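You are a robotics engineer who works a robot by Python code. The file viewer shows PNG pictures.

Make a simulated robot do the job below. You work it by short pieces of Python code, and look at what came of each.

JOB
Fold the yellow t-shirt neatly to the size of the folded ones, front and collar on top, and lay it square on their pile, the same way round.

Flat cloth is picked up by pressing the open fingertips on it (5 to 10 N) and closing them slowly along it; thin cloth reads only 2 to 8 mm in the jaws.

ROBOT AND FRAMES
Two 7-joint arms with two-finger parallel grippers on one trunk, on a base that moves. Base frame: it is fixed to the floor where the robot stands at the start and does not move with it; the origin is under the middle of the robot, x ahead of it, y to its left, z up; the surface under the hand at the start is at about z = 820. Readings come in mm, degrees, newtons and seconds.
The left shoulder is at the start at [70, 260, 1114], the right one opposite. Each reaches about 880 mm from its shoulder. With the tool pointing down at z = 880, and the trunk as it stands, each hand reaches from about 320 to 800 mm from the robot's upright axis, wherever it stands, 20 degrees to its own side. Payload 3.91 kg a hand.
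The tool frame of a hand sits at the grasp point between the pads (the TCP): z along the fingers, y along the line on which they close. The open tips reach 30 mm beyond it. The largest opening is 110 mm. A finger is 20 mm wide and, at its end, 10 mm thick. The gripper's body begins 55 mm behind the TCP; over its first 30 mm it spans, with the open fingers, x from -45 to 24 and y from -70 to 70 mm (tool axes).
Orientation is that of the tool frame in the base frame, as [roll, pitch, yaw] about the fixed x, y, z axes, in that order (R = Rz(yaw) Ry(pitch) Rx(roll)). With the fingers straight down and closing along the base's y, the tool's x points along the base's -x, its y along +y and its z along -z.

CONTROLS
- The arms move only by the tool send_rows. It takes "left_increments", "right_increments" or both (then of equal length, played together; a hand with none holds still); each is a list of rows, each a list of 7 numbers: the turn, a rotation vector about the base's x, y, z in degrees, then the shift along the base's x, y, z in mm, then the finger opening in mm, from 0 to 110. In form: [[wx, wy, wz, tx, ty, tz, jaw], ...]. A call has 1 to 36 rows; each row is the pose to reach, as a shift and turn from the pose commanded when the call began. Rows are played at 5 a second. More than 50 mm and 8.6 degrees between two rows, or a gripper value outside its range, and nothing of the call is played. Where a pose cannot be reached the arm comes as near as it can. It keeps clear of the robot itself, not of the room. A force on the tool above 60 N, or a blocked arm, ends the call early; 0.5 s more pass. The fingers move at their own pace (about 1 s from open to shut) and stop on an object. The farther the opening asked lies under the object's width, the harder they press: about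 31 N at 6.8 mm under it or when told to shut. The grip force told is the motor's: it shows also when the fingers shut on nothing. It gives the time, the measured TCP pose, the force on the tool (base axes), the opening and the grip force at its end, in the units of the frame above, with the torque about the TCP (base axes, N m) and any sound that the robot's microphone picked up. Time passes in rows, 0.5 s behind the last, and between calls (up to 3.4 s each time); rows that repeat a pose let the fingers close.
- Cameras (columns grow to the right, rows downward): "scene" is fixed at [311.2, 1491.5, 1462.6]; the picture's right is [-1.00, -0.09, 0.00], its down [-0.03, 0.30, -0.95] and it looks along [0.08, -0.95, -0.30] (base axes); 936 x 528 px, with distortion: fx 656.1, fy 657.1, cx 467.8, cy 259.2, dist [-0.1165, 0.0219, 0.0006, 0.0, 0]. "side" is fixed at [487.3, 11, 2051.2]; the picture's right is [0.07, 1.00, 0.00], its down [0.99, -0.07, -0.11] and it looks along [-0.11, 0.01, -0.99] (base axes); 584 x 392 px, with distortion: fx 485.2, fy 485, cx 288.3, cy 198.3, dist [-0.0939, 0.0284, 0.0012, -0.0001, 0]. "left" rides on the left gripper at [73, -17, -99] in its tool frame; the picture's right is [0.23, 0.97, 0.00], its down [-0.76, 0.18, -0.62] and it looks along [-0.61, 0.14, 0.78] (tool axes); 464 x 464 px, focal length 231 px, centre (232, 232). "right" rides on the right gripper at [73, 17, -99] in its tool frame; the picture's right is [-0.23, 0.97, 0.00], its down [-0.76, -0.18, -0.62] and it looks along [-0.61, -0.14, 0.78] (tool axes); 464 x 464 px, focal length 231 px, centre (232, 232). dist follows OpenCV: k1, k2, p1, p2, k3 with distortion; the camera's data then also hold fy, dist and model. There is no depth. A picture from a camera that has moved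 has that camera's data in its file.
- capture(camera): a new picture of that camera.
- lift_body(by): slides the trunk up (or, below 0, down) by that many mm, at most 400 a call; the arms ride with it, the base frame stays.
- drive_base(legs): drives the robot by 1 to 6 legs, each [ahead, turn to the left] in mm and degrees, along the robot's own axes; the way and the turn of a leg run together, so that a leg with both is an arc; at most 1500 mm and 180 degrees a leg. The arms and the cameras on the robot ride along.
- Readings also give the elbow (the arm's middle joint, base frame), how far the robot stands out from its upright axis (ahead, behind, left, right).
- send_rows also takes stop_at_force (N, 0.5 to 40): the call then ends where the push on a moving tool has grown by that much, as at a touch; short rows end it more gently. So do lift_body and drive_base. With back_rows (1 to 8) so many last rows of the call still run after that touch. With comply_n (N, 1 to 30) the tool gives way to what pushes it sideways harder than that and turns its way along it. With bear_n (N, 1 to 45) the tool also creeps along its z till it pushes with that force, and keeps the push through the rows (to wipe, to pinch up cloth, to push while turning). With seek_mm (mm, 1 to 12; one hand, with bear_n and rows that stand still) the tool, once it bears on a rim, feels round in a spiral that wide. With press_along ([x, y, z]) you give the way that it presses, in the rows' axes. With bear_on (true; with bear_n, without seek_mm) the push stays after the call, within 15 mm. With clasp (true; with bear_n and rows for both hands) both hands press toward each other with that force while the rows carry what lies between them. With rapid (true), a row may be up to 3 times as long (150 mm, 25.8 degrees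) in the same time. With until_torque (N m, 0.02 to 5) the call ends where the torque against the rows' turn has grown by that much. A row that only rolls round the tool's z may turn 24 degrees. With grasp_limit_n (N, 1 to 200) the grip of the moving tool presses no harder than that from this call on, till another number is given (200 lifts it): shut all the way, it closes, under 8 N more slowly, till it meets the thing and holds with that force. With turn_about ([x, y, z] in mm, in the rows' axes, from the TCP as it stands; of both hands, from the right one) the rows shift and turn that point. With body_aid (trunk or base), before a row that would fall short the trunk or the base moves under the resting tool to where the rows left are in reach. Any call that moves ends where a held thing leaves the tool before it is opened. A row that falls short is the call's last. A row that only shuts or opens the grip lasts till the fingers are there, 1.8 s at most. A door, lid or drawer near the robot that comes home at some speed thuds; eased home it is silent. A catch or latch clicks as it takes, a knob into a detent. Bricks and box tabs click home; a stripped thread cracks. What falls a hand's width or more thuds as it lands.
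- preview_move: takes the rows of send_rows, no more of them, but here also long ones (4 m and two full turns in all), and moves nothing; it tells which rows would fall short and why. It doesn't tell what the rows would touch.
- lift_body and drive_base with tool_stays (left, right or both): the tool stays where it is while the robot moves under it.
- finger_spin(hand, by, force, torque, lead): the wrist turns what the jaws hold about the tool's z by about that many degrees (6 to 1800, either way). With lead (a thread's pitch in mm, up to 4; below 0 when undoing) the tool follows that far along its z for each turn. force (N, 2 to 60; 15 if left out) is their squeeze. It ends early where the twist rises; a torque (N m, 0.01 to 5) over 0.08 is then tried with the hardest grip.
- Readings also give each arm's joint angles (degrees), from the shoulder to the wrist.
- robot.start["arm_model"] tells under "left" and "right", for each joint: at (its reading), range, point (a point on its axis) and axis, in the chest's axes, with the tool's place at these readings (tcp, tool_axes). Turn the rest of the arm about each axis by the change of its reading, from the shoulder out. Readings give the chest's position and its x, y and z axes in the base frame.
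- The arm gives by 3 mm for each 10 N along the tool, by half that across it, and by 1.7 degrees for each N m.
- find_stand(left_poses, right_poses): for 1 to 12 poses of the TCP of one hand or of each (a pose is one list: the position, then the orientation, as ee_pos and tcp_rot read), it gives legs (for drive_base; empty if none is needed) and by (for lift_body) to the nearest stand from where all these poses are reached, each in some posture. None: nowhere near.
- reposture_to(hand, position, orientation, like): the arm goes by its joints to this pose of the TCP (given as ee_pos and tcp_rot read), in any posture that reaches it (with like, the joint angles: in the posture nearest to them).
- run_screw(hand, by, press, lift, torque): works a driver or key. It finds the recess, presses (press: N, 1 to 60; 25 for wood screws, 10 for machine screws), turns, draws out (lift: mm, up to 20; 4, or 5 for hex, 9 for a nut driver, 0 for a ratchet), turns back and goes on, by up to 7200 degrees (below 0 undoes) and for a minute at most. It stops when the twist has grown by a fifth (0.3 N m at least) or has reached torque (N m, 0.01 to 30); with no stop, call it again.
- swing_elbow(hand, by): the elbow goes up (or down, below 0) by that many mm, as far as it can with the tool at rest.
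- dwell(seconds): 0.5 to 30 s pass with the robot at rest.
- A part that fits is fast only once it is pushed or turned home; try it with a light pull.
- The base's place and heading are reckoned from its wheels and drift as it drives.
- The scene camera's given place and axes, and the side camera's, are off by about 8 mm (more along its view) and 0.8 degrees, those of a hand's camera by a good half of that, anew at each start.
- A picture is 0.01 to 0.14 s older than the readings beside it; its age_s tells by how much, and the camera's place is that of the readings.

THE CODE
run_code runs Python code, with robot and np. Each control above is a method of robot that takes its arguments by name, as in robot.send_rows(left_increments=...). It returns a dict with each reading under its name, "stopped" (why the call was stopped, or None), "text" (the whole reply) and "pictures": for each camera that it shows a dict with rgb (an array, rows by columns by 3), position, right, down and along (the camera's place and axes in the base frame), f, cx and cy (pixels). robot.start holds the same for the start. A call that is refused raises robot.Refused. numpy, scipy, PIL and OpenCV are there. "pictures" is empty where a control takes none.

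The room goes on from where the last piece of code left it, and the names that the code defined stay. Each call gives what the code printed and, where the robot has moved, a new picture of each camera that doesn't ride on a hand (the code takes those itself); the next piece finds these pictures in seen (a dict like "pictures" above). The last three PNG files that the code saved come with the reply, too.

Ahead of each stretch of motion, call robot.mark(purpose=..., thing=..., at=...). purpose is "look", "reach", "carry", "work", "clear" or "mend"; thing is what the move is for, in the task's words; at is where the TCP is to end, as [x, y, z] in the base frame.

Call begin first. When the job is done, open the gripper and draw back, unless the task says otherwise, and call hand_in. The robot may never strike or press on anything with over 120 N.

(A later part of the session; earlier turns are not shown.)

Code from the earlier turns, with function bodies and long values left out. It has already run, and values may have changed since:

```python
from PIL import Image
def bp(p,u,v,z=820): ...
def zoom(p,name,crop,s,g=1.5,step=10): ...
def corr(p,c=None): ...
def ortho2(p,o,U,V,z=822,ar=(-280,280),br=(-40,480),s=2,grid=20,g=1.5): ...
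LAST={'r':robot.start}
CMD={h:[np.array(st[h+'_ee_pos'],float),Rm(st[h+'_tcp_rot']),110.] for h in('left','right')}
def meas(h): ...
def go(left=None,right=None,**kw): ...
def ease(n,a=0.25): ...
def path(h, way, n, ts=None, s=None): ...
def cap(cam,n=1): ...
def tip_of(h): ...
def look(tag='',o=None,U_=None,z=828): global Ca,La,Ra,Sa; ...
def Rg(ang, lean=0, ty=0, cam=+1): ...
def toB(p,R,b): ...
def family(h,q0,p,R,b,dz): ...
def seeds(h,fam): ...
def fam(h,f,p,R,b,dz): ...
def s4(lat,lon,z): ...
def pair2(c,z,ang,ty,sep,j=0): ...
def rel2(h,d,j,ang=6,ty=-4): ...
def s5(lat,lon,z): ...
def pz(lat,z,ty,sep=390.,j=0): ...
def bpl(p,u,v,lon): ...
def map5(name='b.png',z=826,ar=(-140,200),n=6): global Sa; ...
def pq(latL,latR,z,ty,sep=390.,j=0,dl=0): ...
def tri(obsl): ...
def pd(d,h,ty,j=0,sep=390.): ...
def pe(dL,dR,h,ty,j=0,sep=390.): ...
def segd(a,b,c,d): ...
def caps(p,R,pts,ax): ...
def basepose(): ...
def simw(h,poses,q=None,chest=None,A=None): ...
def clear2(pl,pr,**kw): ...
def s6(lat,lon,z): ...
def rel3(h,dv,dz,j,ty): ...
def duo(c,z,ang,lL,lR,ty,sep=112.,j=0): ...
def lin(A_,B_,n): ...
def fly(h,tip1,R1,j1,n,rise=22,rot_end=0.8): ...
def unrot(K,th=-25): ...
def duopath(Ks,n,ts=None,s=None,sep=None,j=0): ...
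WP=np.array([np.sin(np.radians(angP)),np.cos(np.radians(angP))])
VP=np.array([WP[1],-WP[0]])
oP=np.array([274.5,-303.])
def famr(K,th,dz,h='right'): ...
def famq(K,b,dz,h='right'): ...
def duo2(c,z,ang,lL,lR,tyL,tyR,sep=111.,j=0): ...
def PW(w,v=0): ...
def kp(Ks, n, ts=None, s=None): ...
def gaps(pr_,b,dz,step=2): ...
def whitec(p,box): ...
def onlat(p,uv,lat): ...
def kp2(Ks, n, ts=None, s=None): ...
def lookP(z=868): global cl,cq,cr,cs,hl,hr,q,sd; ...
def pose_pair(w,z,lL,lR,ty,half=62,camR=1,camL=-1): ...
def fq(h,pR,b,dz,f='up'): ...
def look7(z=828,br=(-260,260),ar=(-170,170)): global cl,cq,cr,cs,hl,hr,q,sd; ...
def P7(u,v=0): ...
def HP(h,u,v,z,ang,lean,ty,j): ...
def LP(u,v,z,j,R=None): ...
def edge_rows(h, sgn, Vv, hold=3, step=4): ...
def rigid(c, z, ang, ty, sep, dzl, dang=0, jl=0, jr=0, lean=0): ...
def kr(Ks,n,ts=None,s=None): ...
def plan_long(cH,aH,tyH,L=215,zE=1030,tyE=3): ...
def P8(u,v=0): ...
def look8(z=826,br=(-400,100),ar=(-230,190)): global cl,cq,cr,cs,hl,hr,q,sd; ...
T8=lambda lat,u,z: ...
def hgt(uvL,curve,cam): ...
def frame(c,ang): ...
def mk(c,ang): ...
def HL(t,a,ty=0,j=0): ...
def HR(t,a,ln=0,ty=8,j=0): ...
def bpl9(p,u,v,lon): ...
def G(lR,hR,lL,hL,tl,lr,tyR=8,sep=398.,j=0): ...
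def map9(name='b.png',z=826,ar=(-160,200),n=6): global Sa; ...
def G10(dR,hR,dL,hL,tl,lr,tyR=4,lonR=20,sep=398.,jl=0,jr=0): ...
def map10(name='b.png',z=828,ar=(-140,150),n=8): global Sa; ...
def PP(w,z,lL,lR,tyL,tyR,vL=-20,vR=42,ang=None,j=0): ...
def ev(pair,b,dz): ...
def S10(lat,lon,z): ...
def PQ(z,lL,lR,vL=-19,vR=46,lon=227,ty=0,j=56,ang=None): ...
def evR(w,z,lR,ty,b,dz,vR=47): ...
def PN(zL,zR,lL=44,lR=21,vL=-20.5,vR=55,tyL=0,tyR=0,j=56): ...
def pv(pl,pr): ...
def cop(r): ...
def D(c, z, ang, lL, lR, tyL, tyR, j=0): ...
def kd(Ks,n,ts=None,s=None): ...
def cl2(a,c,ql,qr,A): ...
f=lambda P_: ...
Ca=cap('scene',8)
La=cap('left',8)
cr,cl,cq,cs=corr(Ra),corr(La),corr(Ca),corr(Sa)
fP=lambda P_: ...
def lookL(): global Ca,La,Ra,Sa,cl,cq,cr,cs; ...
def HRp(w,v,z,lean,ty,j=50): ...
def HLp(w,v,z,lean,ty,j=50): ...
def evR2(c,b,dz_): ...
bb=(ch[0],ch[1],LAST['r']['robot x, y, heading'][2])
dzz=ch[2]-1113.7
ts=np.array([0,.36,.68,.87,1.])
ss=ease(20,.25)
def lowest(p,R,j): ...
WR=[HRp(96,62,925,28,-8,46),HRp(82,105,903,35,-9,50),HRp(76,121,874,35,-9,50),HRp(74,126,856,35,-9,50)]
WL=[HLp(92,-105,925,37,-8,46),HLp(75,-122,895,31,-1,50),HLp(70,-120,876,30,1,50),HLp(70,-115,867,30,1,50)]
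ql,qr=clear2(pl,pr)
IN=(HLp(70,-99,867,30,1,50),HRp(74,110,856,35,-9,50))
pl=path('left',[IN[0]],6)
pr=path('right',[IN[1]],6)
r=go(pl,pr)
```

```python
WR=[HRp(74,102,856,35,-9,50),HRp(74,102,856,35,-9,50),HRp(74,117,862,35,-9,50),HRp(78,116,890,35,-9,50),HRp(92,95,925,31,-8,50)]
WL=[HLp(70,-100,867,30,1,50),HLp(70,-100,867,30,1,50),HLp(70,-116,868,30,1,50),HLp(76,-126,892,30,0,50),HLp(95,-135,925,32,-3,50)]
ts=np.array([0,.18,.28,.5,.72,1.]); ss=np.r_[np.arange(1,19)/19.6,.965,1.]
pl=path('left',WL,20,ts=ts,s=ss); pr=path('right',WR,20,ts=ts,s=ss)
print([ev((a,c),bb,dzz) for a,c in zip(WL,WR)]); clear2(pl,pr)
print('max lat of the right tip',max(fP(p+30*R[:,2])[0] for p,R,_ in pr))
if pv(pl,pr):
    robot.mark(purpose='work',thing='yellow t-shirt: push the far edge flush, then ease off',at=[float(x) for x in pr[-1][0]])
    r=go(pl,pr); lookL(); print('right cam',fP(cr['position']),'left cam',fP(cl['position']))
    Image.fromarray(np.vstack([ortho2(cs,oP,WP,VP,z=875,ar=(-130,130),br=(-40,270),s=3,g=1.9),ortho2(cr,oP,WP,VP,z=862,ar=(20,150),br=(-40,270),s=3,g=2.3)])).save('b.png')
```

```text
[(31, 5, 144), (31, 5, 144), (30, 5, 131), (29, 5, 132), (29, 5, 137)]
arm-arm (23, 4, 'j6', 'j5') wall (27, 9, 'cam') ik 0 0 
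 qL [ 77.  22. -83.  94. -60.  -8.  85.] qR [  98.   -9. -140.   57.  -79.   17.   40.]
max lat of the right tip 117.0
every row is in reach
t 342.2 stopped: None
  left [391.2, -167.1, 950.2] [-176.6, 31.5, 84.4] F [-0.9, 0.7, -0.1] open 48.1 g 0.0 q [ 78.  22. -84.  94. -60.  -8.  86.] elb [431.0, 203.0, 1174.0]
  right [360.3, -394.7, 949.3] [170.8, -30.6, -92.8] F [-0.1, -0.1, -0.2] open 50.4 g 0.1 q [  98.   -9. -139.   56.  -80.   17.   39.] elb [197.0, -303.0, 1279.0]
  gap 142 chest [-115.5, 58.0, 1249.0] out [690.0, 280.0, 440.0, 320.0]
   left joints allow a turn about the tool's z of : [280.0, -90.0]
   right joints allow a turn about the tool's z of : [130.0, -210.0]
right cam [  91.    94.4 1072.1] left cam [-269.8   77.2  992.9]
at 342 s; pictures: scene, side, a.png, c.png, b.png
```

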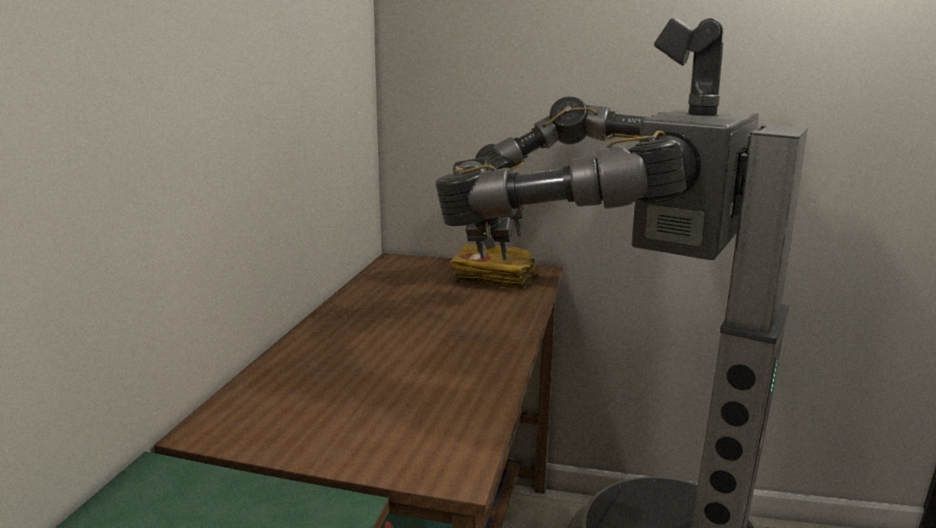

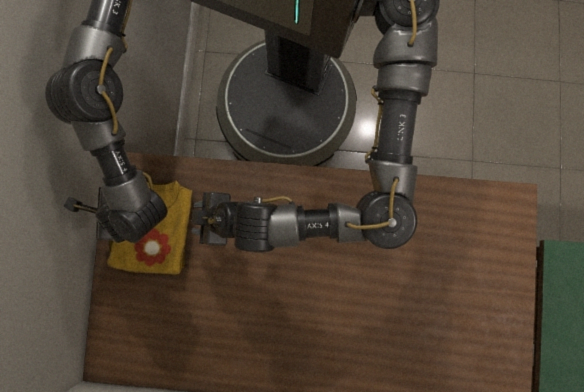

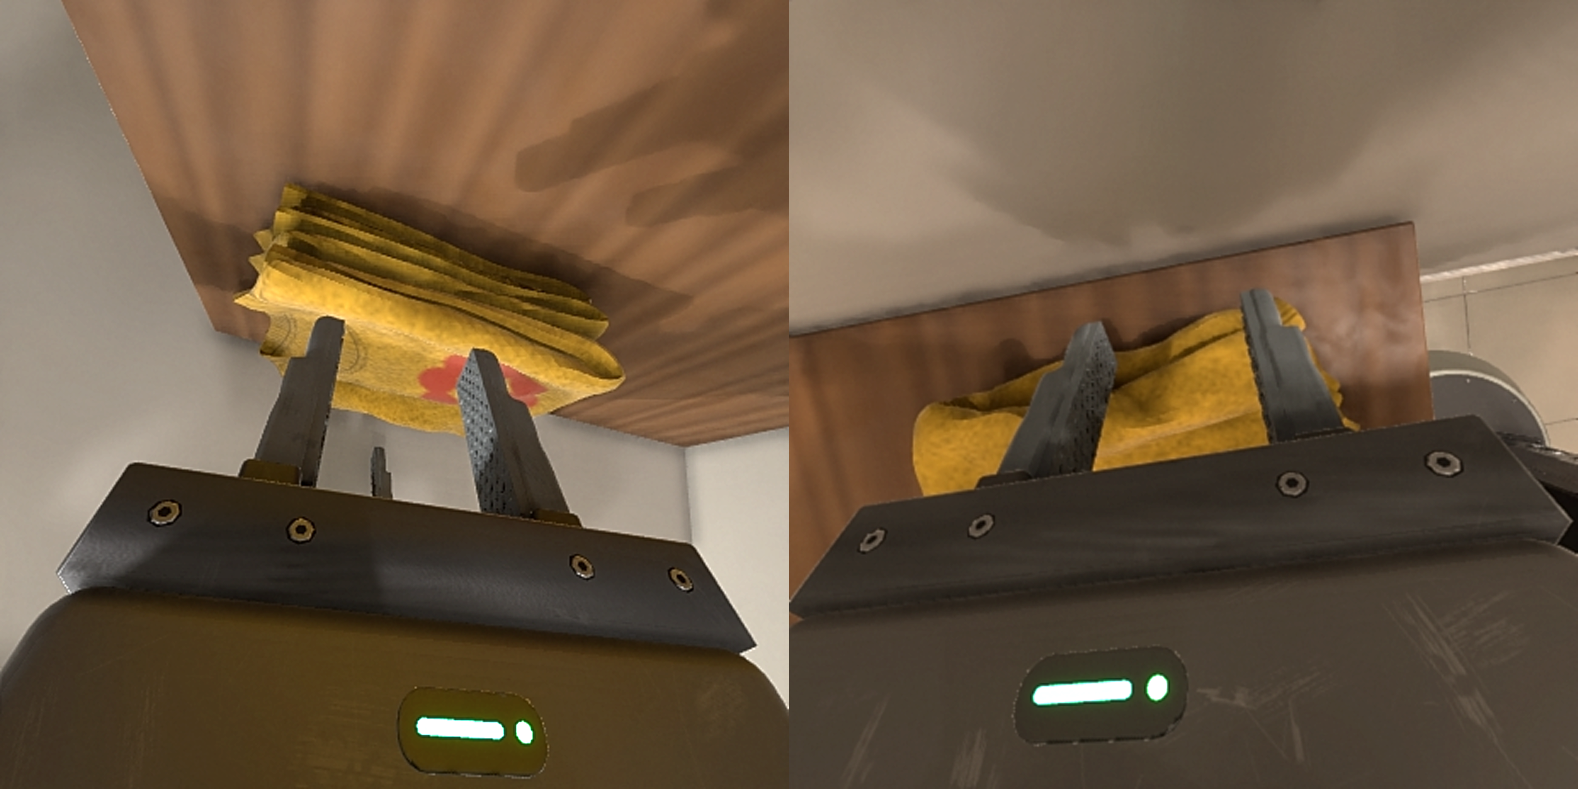

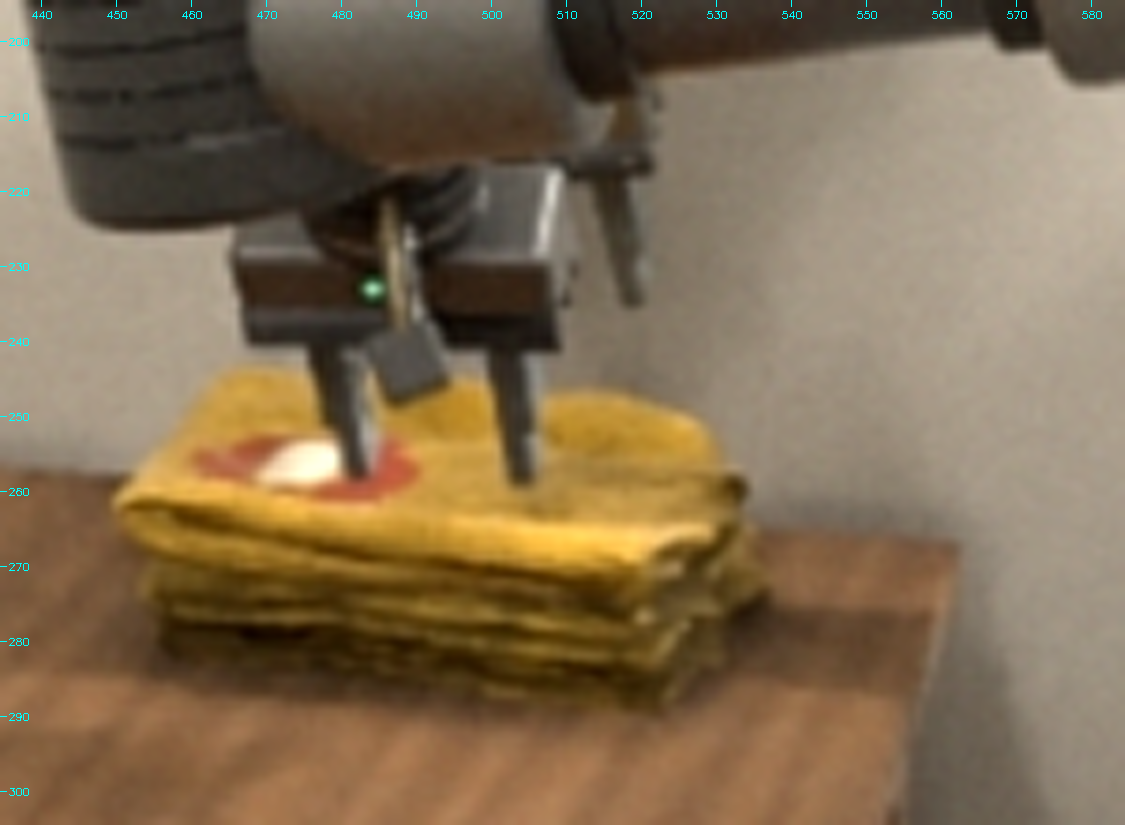

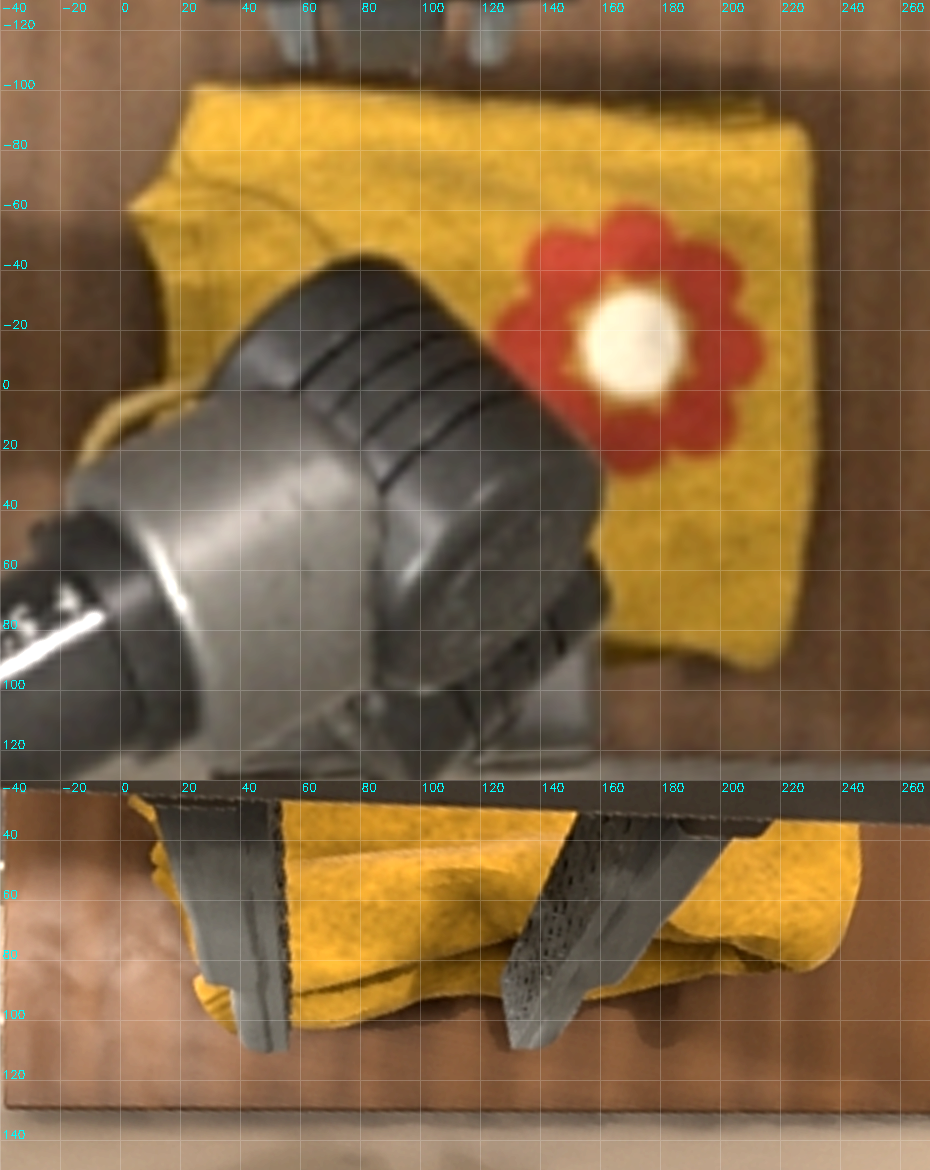

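```python
La=cap('left',12); Ra=cap('right',12); Ca=cap('scene',16); Sa=cap('side',16); cl,cr,cq,cs=corr(La),corr(Ra),corr(Ca),corr(Sa)
zoom(La,'a.png',(125,95,385,270),5.6,2.2); zoom(Ra,'b.png',(60,150,350,300),5,2.3); zoom(Ca,'c.png',(440,232,545,298),13,2.2)
```

```text
at 342 s; pictures: a.png, b.png, c.png
```

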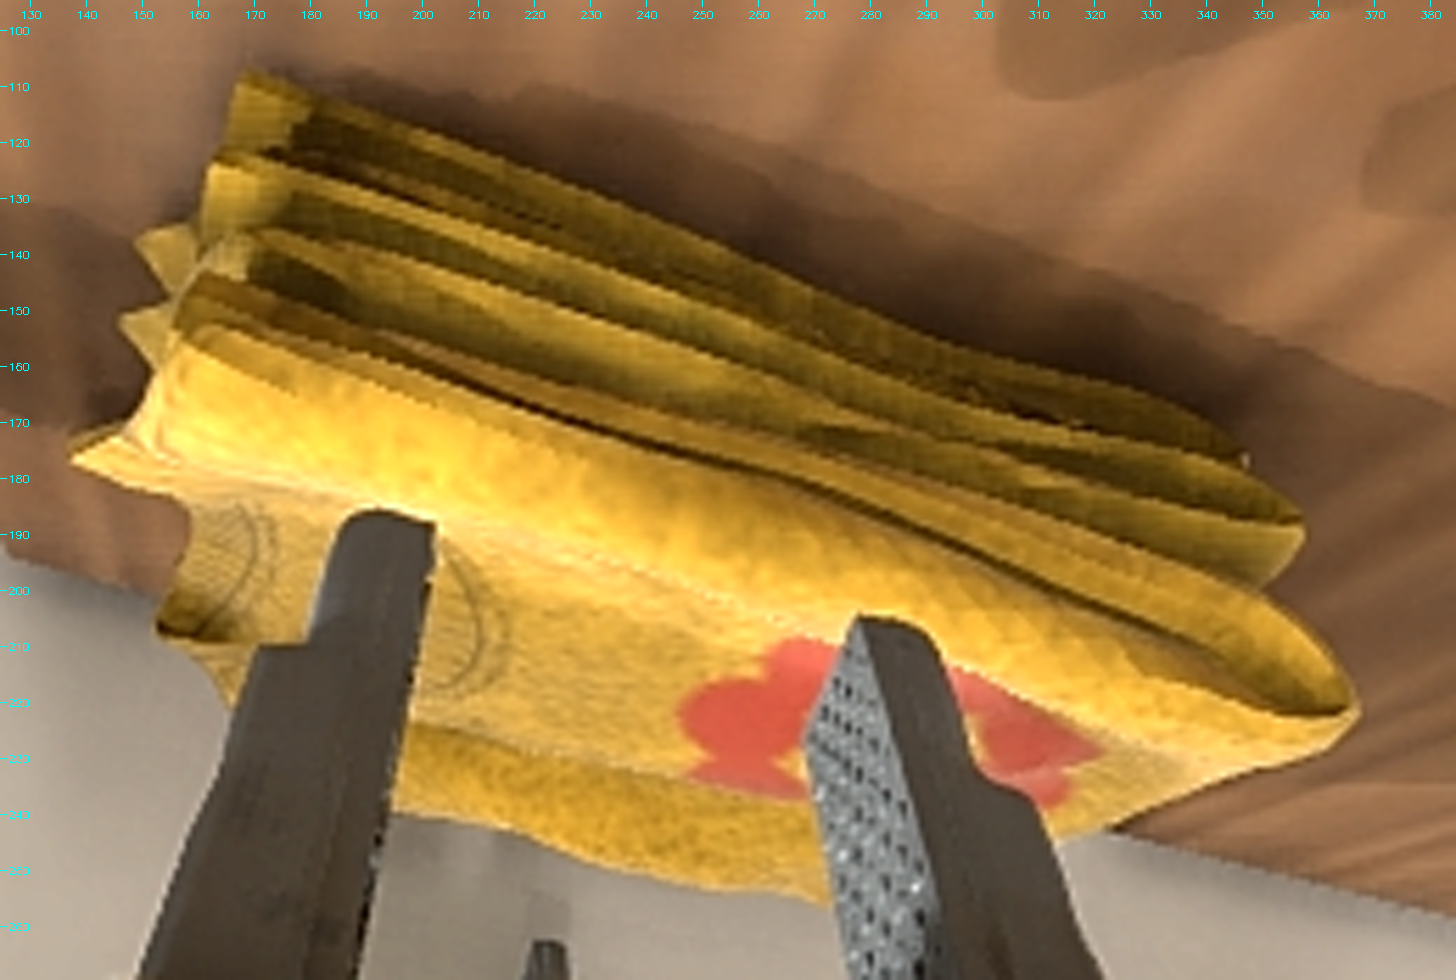

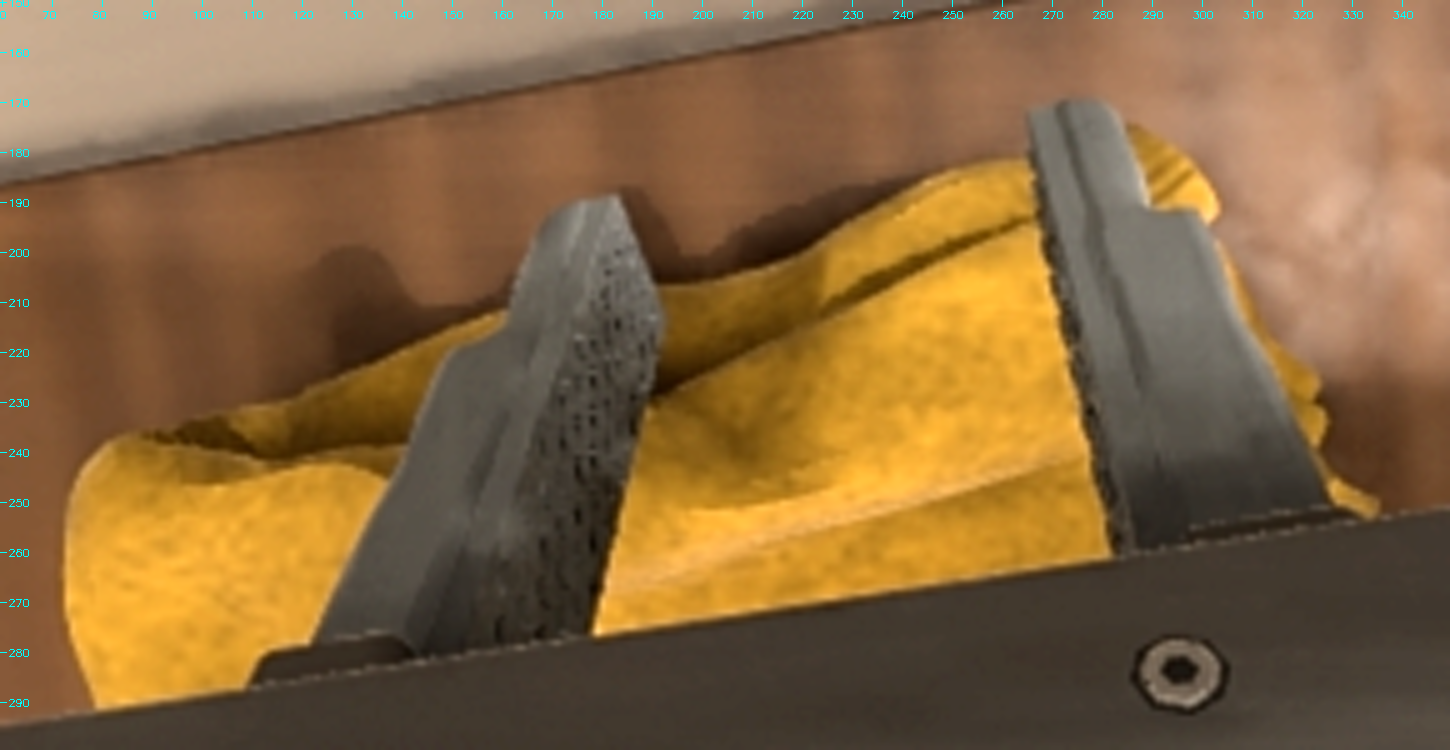

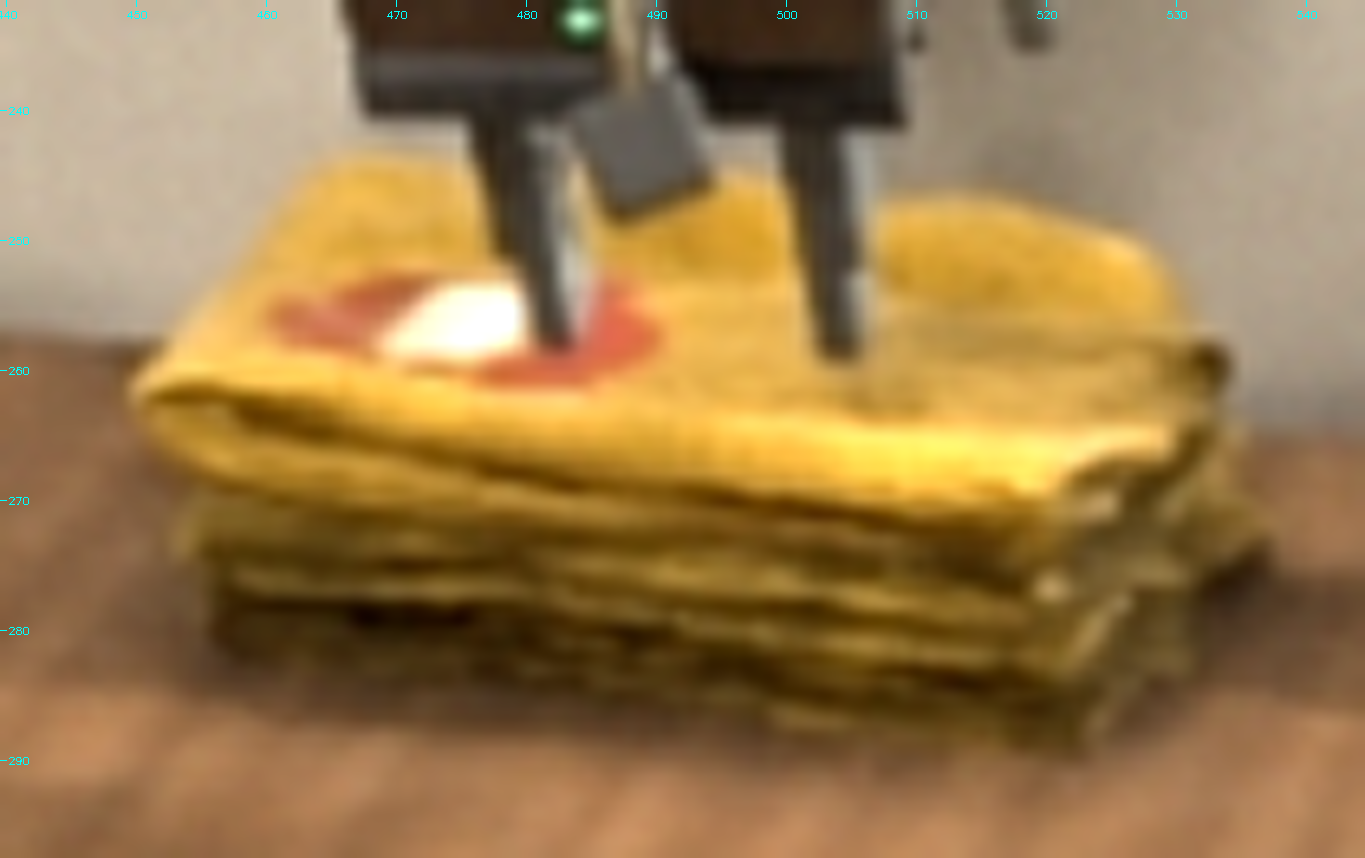

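```python
for nm,ul,uq in(('near shoulder corner',(157,157),(519.5,271)),('near collar tip',(137,176.5),(529,265.5)),('near fold corner',(367,221),(449.5,261.5)),('pile top shoulder',(163,138),(520.5,277)),('pile top fold corner',(357,188),(453,273.5)),('pile bottom corner',(167,108),(522.5,289))):
    x,e=tri([(cl,ul),(cq,uq)]); print(nm,fP(x),e)
print('hem near corner',[fP(bp(cl,160,144,z)) for z in(860,865,870)])
for uv in((286,174),(303,191),(258,182),(222,198),(200,206),(160,212),(115,231),(80,238)): print(uv,fP(bp(cr,*uv,860)))
print('top half far edge',[fP(bp(cr,*uv,876)) for uv in((266,193),(225,211),(192,229),(110,245))])
im=ortho2(cs,oP,WP,VP,z=872,ar=(-130,130),br=(-30,260),s=3,g=1.0,grid=0).astype(float)
yel=(im[...,0]-im[...,2]>70)&(im[...,1]>0.62*im[...,0])
for w in(28,40,60,100,140,180,210): col=yel[:,int((w+30)*3)]; i=np.where(col)[0]; print(w,round(i.min()/3-130,1),round(i.max()/3-130,1))
```

```text
near shoulder corner [-98.1  27.6 877.7] [1.4, 1.4]
near collar tip [-66.3   6.6 884. ] [0.5, 0.5]
near fold corner [-96.5 225.4 887.2] [1.3, 1.3]
pile top shoulder [-97.   25.8 858.5] [0.5, 0.5]
pile top fold corner [-96.5 215.5 853.3] [0.7, 0.7]
pile bottom corner [-95.   19.5 823.3] [0.5, 0.5]
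hem near corner [array([-90.3,  23.4, 860. ]), array([-97.1,  25.4, 865. ]), array([-103.8,   27.4,  870. ])]
(286, 174) [105.  37. 860.]
(303, 191) [ 87.1  24.  860. ]
(258, 182) [102.7  63.1 860. ]
(222, 198) [ 94.7  97.8 860. ]
(200, 206) [ 91.3 118.9 860. ]
(160, 212) [ 92.7 155.7 860. ]
(115, 231) [ 83.5 199.9 860. ]
(80, 238) [ 83.2 232.6 860. ]
top half far edge [array([ 91.6,  60.4, 876. ]), array([ 83.2,  97.2, 876. ]), array([ 73.4, 127.7, 876. ]), array([ 73.1, 199.1, 876. ])]
28 -99.0 -36.3
40 -98.3 -26.7
60 -98.7 -39.7
100 -94.7 -39.7
140 -91.7 -52.3
180 -86.7 68.0
210 -87.0 85.0
at 342 s; pictures: none, as the robot has not moved
```

```python
WR=[HRp(64,110,892,33,-12,20),HRp(53,120,868,33,-14,14),HRp(50,121,851,33,-14,14)]
WL=[HLp(72,-126,893,31,0,40),HLp(60,-121,876,31,1,36),HLp(58,-116,868,31,1,36)]
IN=(HLp(58,-102,868,31,1,36),HRp(50,102,851,33,-14,14))
OUT=[(HLp(58,-117,869,31,1,36),HRp(50,116,857,33,-14,14)),(HLp(68,-127,893,31,0,40),HRp(58,114,888,33,-13,20)),(HLp(95,-138,928,32,-3,50),HRp(85,88,930,30,-9,40))]
print([ev((a,c),bb,dzz) for a,c in list(zip(WL,WR))+[IN]+OUT])
ts=np.array([0,.5,.8,1.]); ss=ease(12,.3)
pl=path('left',WL,12,ts=ts,s=ss); pr=path('right',WR,12,ts=ts,s=ss)
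s6_=ease(6); pl+=[(WL[-1][0]+(IN[0][0]-WL[-1][0])*t,IN[0][1],36) for t in s6_]; pr+=[(WR[-1][0]+(IN[1][0]-WR[-1][0])*t,IN[1][1],14) for t in s6_]
clear2(pl,pr); ok=pv(pl,pr)
print('max lat tip',max(fP(p+30*R[:,2])[0] for p,R,_ in pr),'camera',max(fP(p+R@np.array([73,17,-99.]))[0] for p,R,_ in pr))
for x in lowest(*IN[1]): print(x)
```

```text
[(29, 4, 130), (30, 4, 125), (30, 5, 125), (31, 4, 138), (30, 4, 127), (29, 4, 126), (29, 5, 136)]
arm-arm (35, 17, 'j6', 'j5') wall (18, 11, 'cam') ik 0 0 
 qL [ 72.  16. -88.  94. -56. -19.  85.] qR [  90.   -9. -142.   56.  -79.   15.   40.]
every row is in reach
max lat tip 121.0 camera 112.0
[ 93.6  65.2 841.6]
[ 93.6  32.2 849.8]
[110.4  67.8 852.2]
[110.4  34.8 860.4]
[ 18.  125.4 880.4]
[ 18.   -2.7 912.4]
[ 75.8 134.4 916.9]
[ 75.8   6.4 948.8]
at 342 s; pictures: scene, side
```

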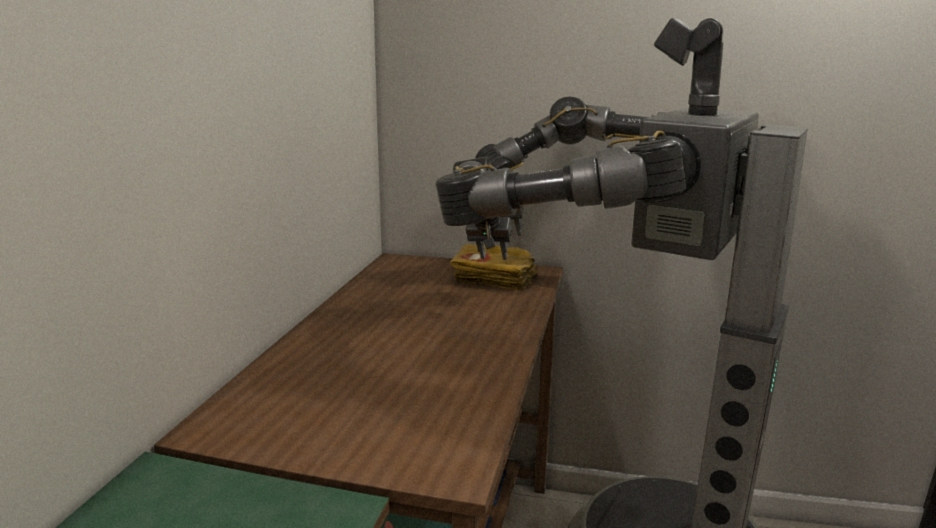

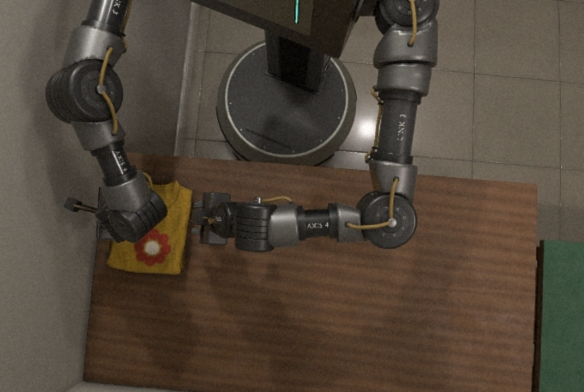

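```python
if ok:
    robot.mark(purpose='work',thing='yellow t-shirt: tuck the far hem corner in flush with the pile',at=[float(x) for x in pr[-1][0]])
    r=go(pl,pr); lookL(); print(r['right_moment'])
    Image.fromarray(np.vstack([ortho2(cs,oP,WP,VP,z=875,ar=(-130,130),br=(-40,270),s=3,g=1.9),ortho2(cr,oP,WP,VP,z=858,ar=(40,150),br=(-40,270),s=3,g=2.6)])).save('b.png')
```

```text
t 346.2 stopped: None
  left [348.4, -194.8, 892.4] [179.1, 30.8, 82.0] F [-0.7, 1.0, 0.2] open 35.4 g 0.1 q [ 71.  16. -87.  93. -56. -19.  84.] elb [412.0, 171.0, 1133.0]
  right [320.1, -396.4, 874.6] [163.5, -32.0, -88.7] F [-0.2, -1.7, 0.5] open 14.3 g 0.1 q [  90.  -10. -144.   55.  -78.   16.   40.] elb [199.0, -298.0, 1225.0]
  gap 147 chest [-115.6, 57.7, 1251.6] out [660.0, 280.0, 400.0, 330.0]
   left joints allow a turn about the tool's z of : [160.0, -100.0]
   right joints allow a turn about the tool's z of : [130.0, -210.0]
[-0.12, 0.11, -0.12]
at 346 s; pictures: scene, side, a.png, c.png, b.png
```

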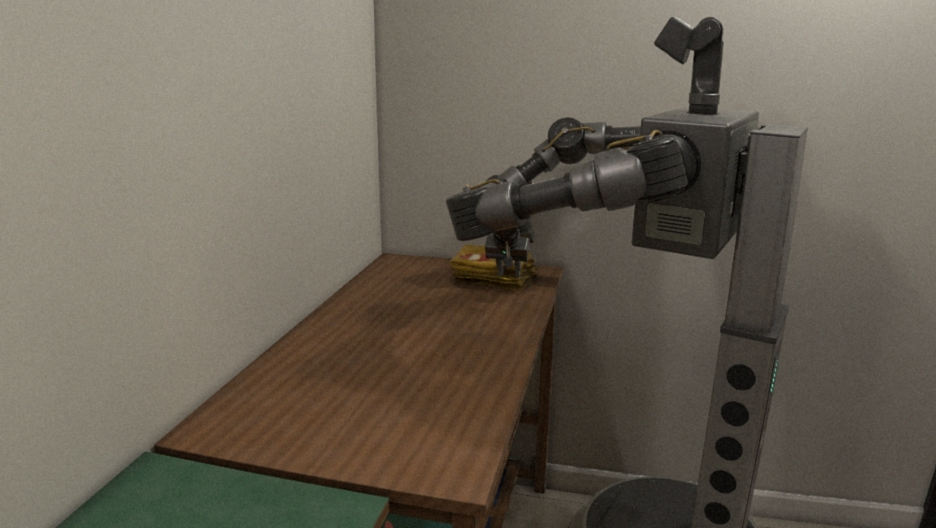

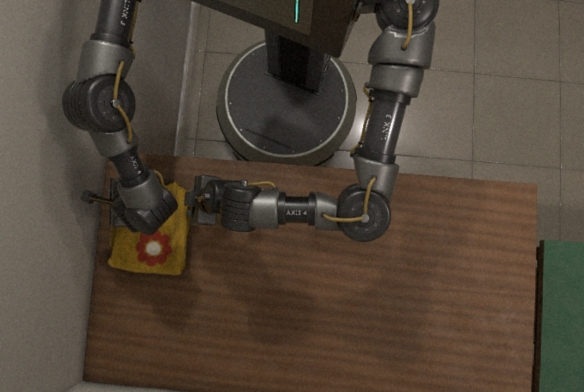

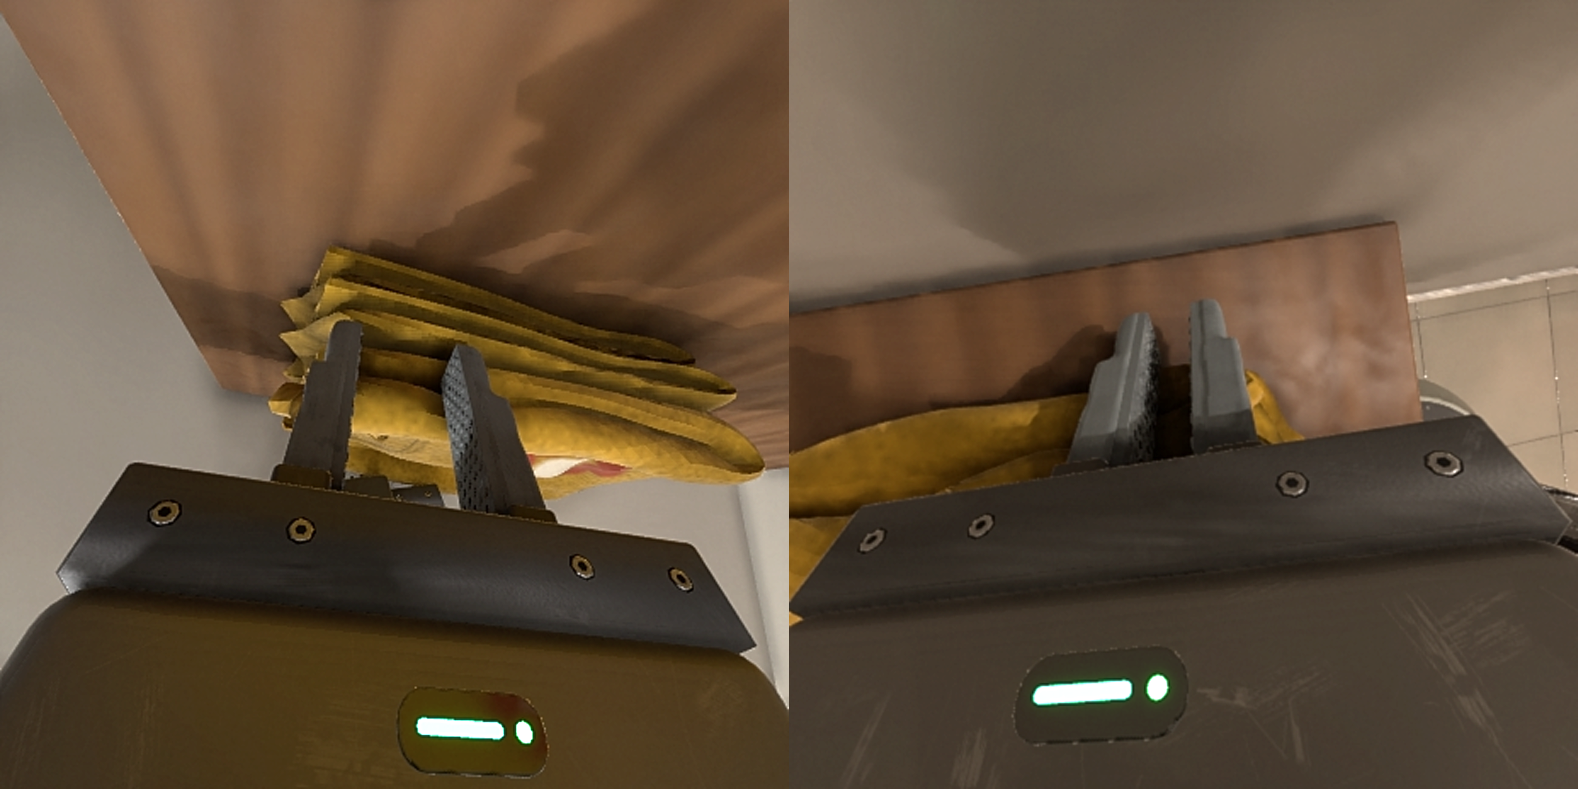

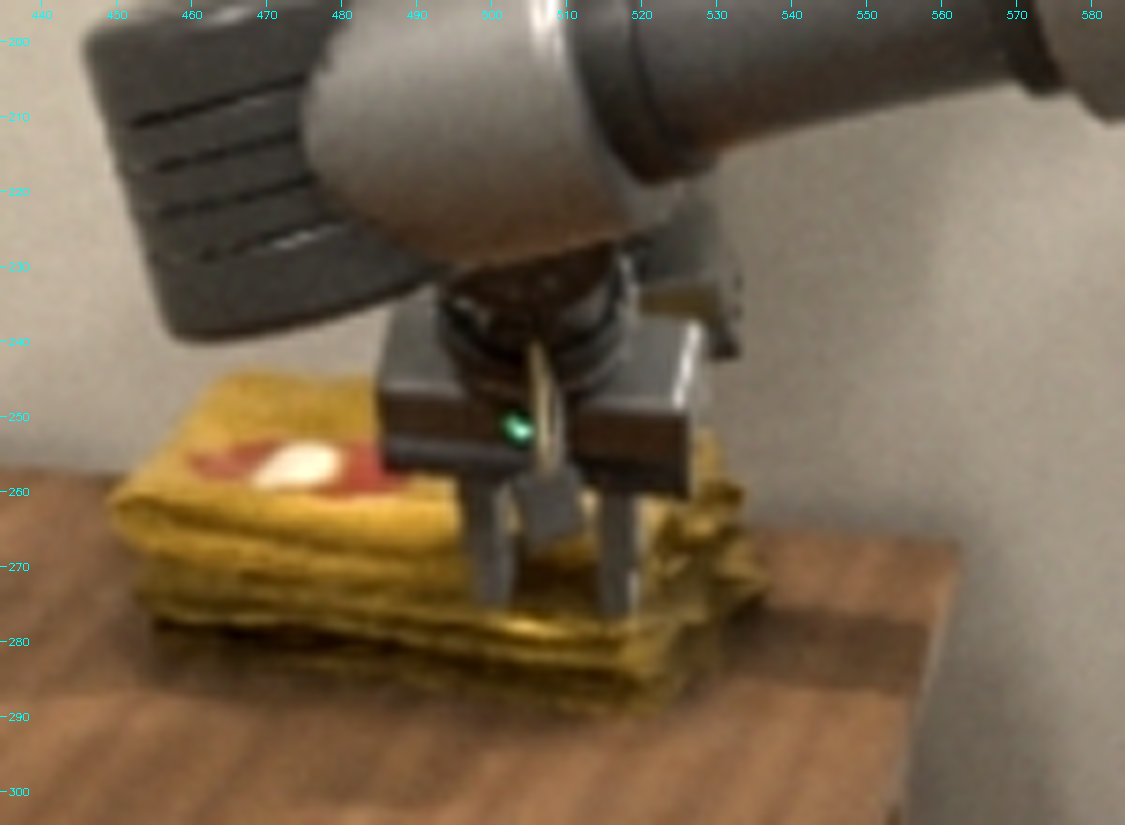

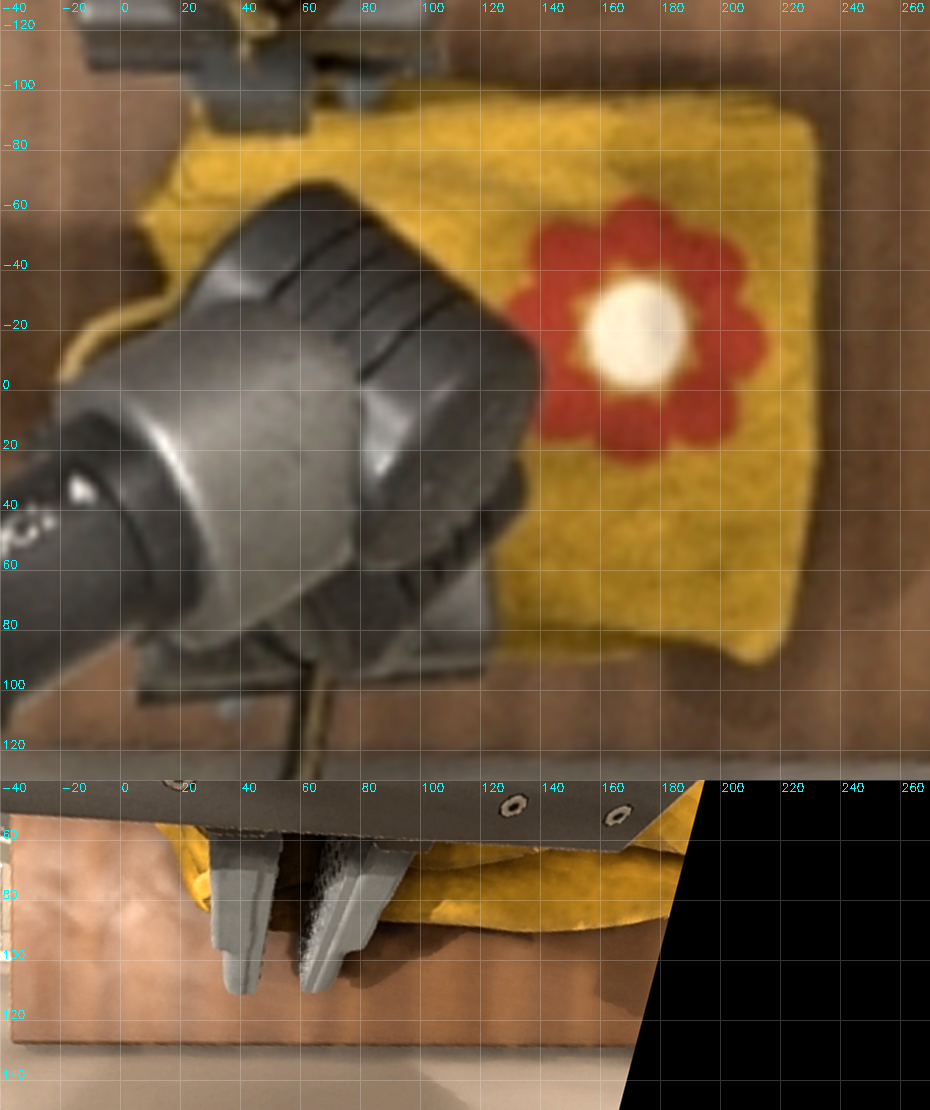

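```python
r=robot.dwell(seconds=5); LAST['r']=r
ssx=np.r_[np.arange(1,17)/17.6,.965,1.]
pl=path('left',[x[0] for x in OUT],18,ts=np.array([0,.28,.62,1.]),s=ssx)
pr=path('right',[IN[1]]+[x[1] for x in OUT],18,ts=np.array([0,.2,.45,.7,1.]),s=ssx)
clear2(pl,pr); print('max lat tip',max(fP(p+30*R[:,2])[0] for p,R,_ in pr))
if pv(pl,pr):
    robot.mark(purpose='clear',thing='yellow t-shirt: ease the fingers off its sides',at=[float(x) for x in pr[-1][0]])
    r=go(pl,pr); lookL()
    Image.fromarray(np.vstack([ortho2(cs,oP,WP,VP,z=875,ar=(-130,130),br=(-40,270),s=3,g=1.9),ortho2(cr,oP,WP,VP,z=860,ar=(20,150),br=(-40,270),s=3,g=2.3)])).save('b.png')
```

```text
arm-arm (39, 0, 'j6', 'j5') wall (23, 7, 'cam') ik 0 0 
 qL [ 77.  23. -83.  95. -61.  -8.  86.] qR [  99.   -8. -138.   59.  -80.   18.   40.]
max lat tip 116.0
every row is in reach
t 355.5 stopped: None
  left [391.5, -164.2, 952.7] [-176.5, 31.7, 84.4] F [-0.9, 1.2, 0.2] open 49.1 g 0.1 q [ 78.  23. -84.  94. -60.  -7.  86.] elb [431.0, 207.0, 1175.0]
  right [354.8, -388.2, 955.0] [169.6, -29.6, -92.5] F [0.3, -0.3, -0.4] open 40.3 g 0.1 q [  99.   -8. -138.   58.  -81.   18.   40.] elb [196.0, -304.0, 1285.0]
  gap 141 chest [-115.6, 57.8, 1249.3] out [680.0, 280.0, 440.0, 320.0]
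   left joints allow a turn about the tool's z of : [280.0, -90.0]
   right joints allow a turn about the tool's z of : [130.0, -210.0]
at 356 s; pictures: scene, side, a.png, c.png, b.png
```

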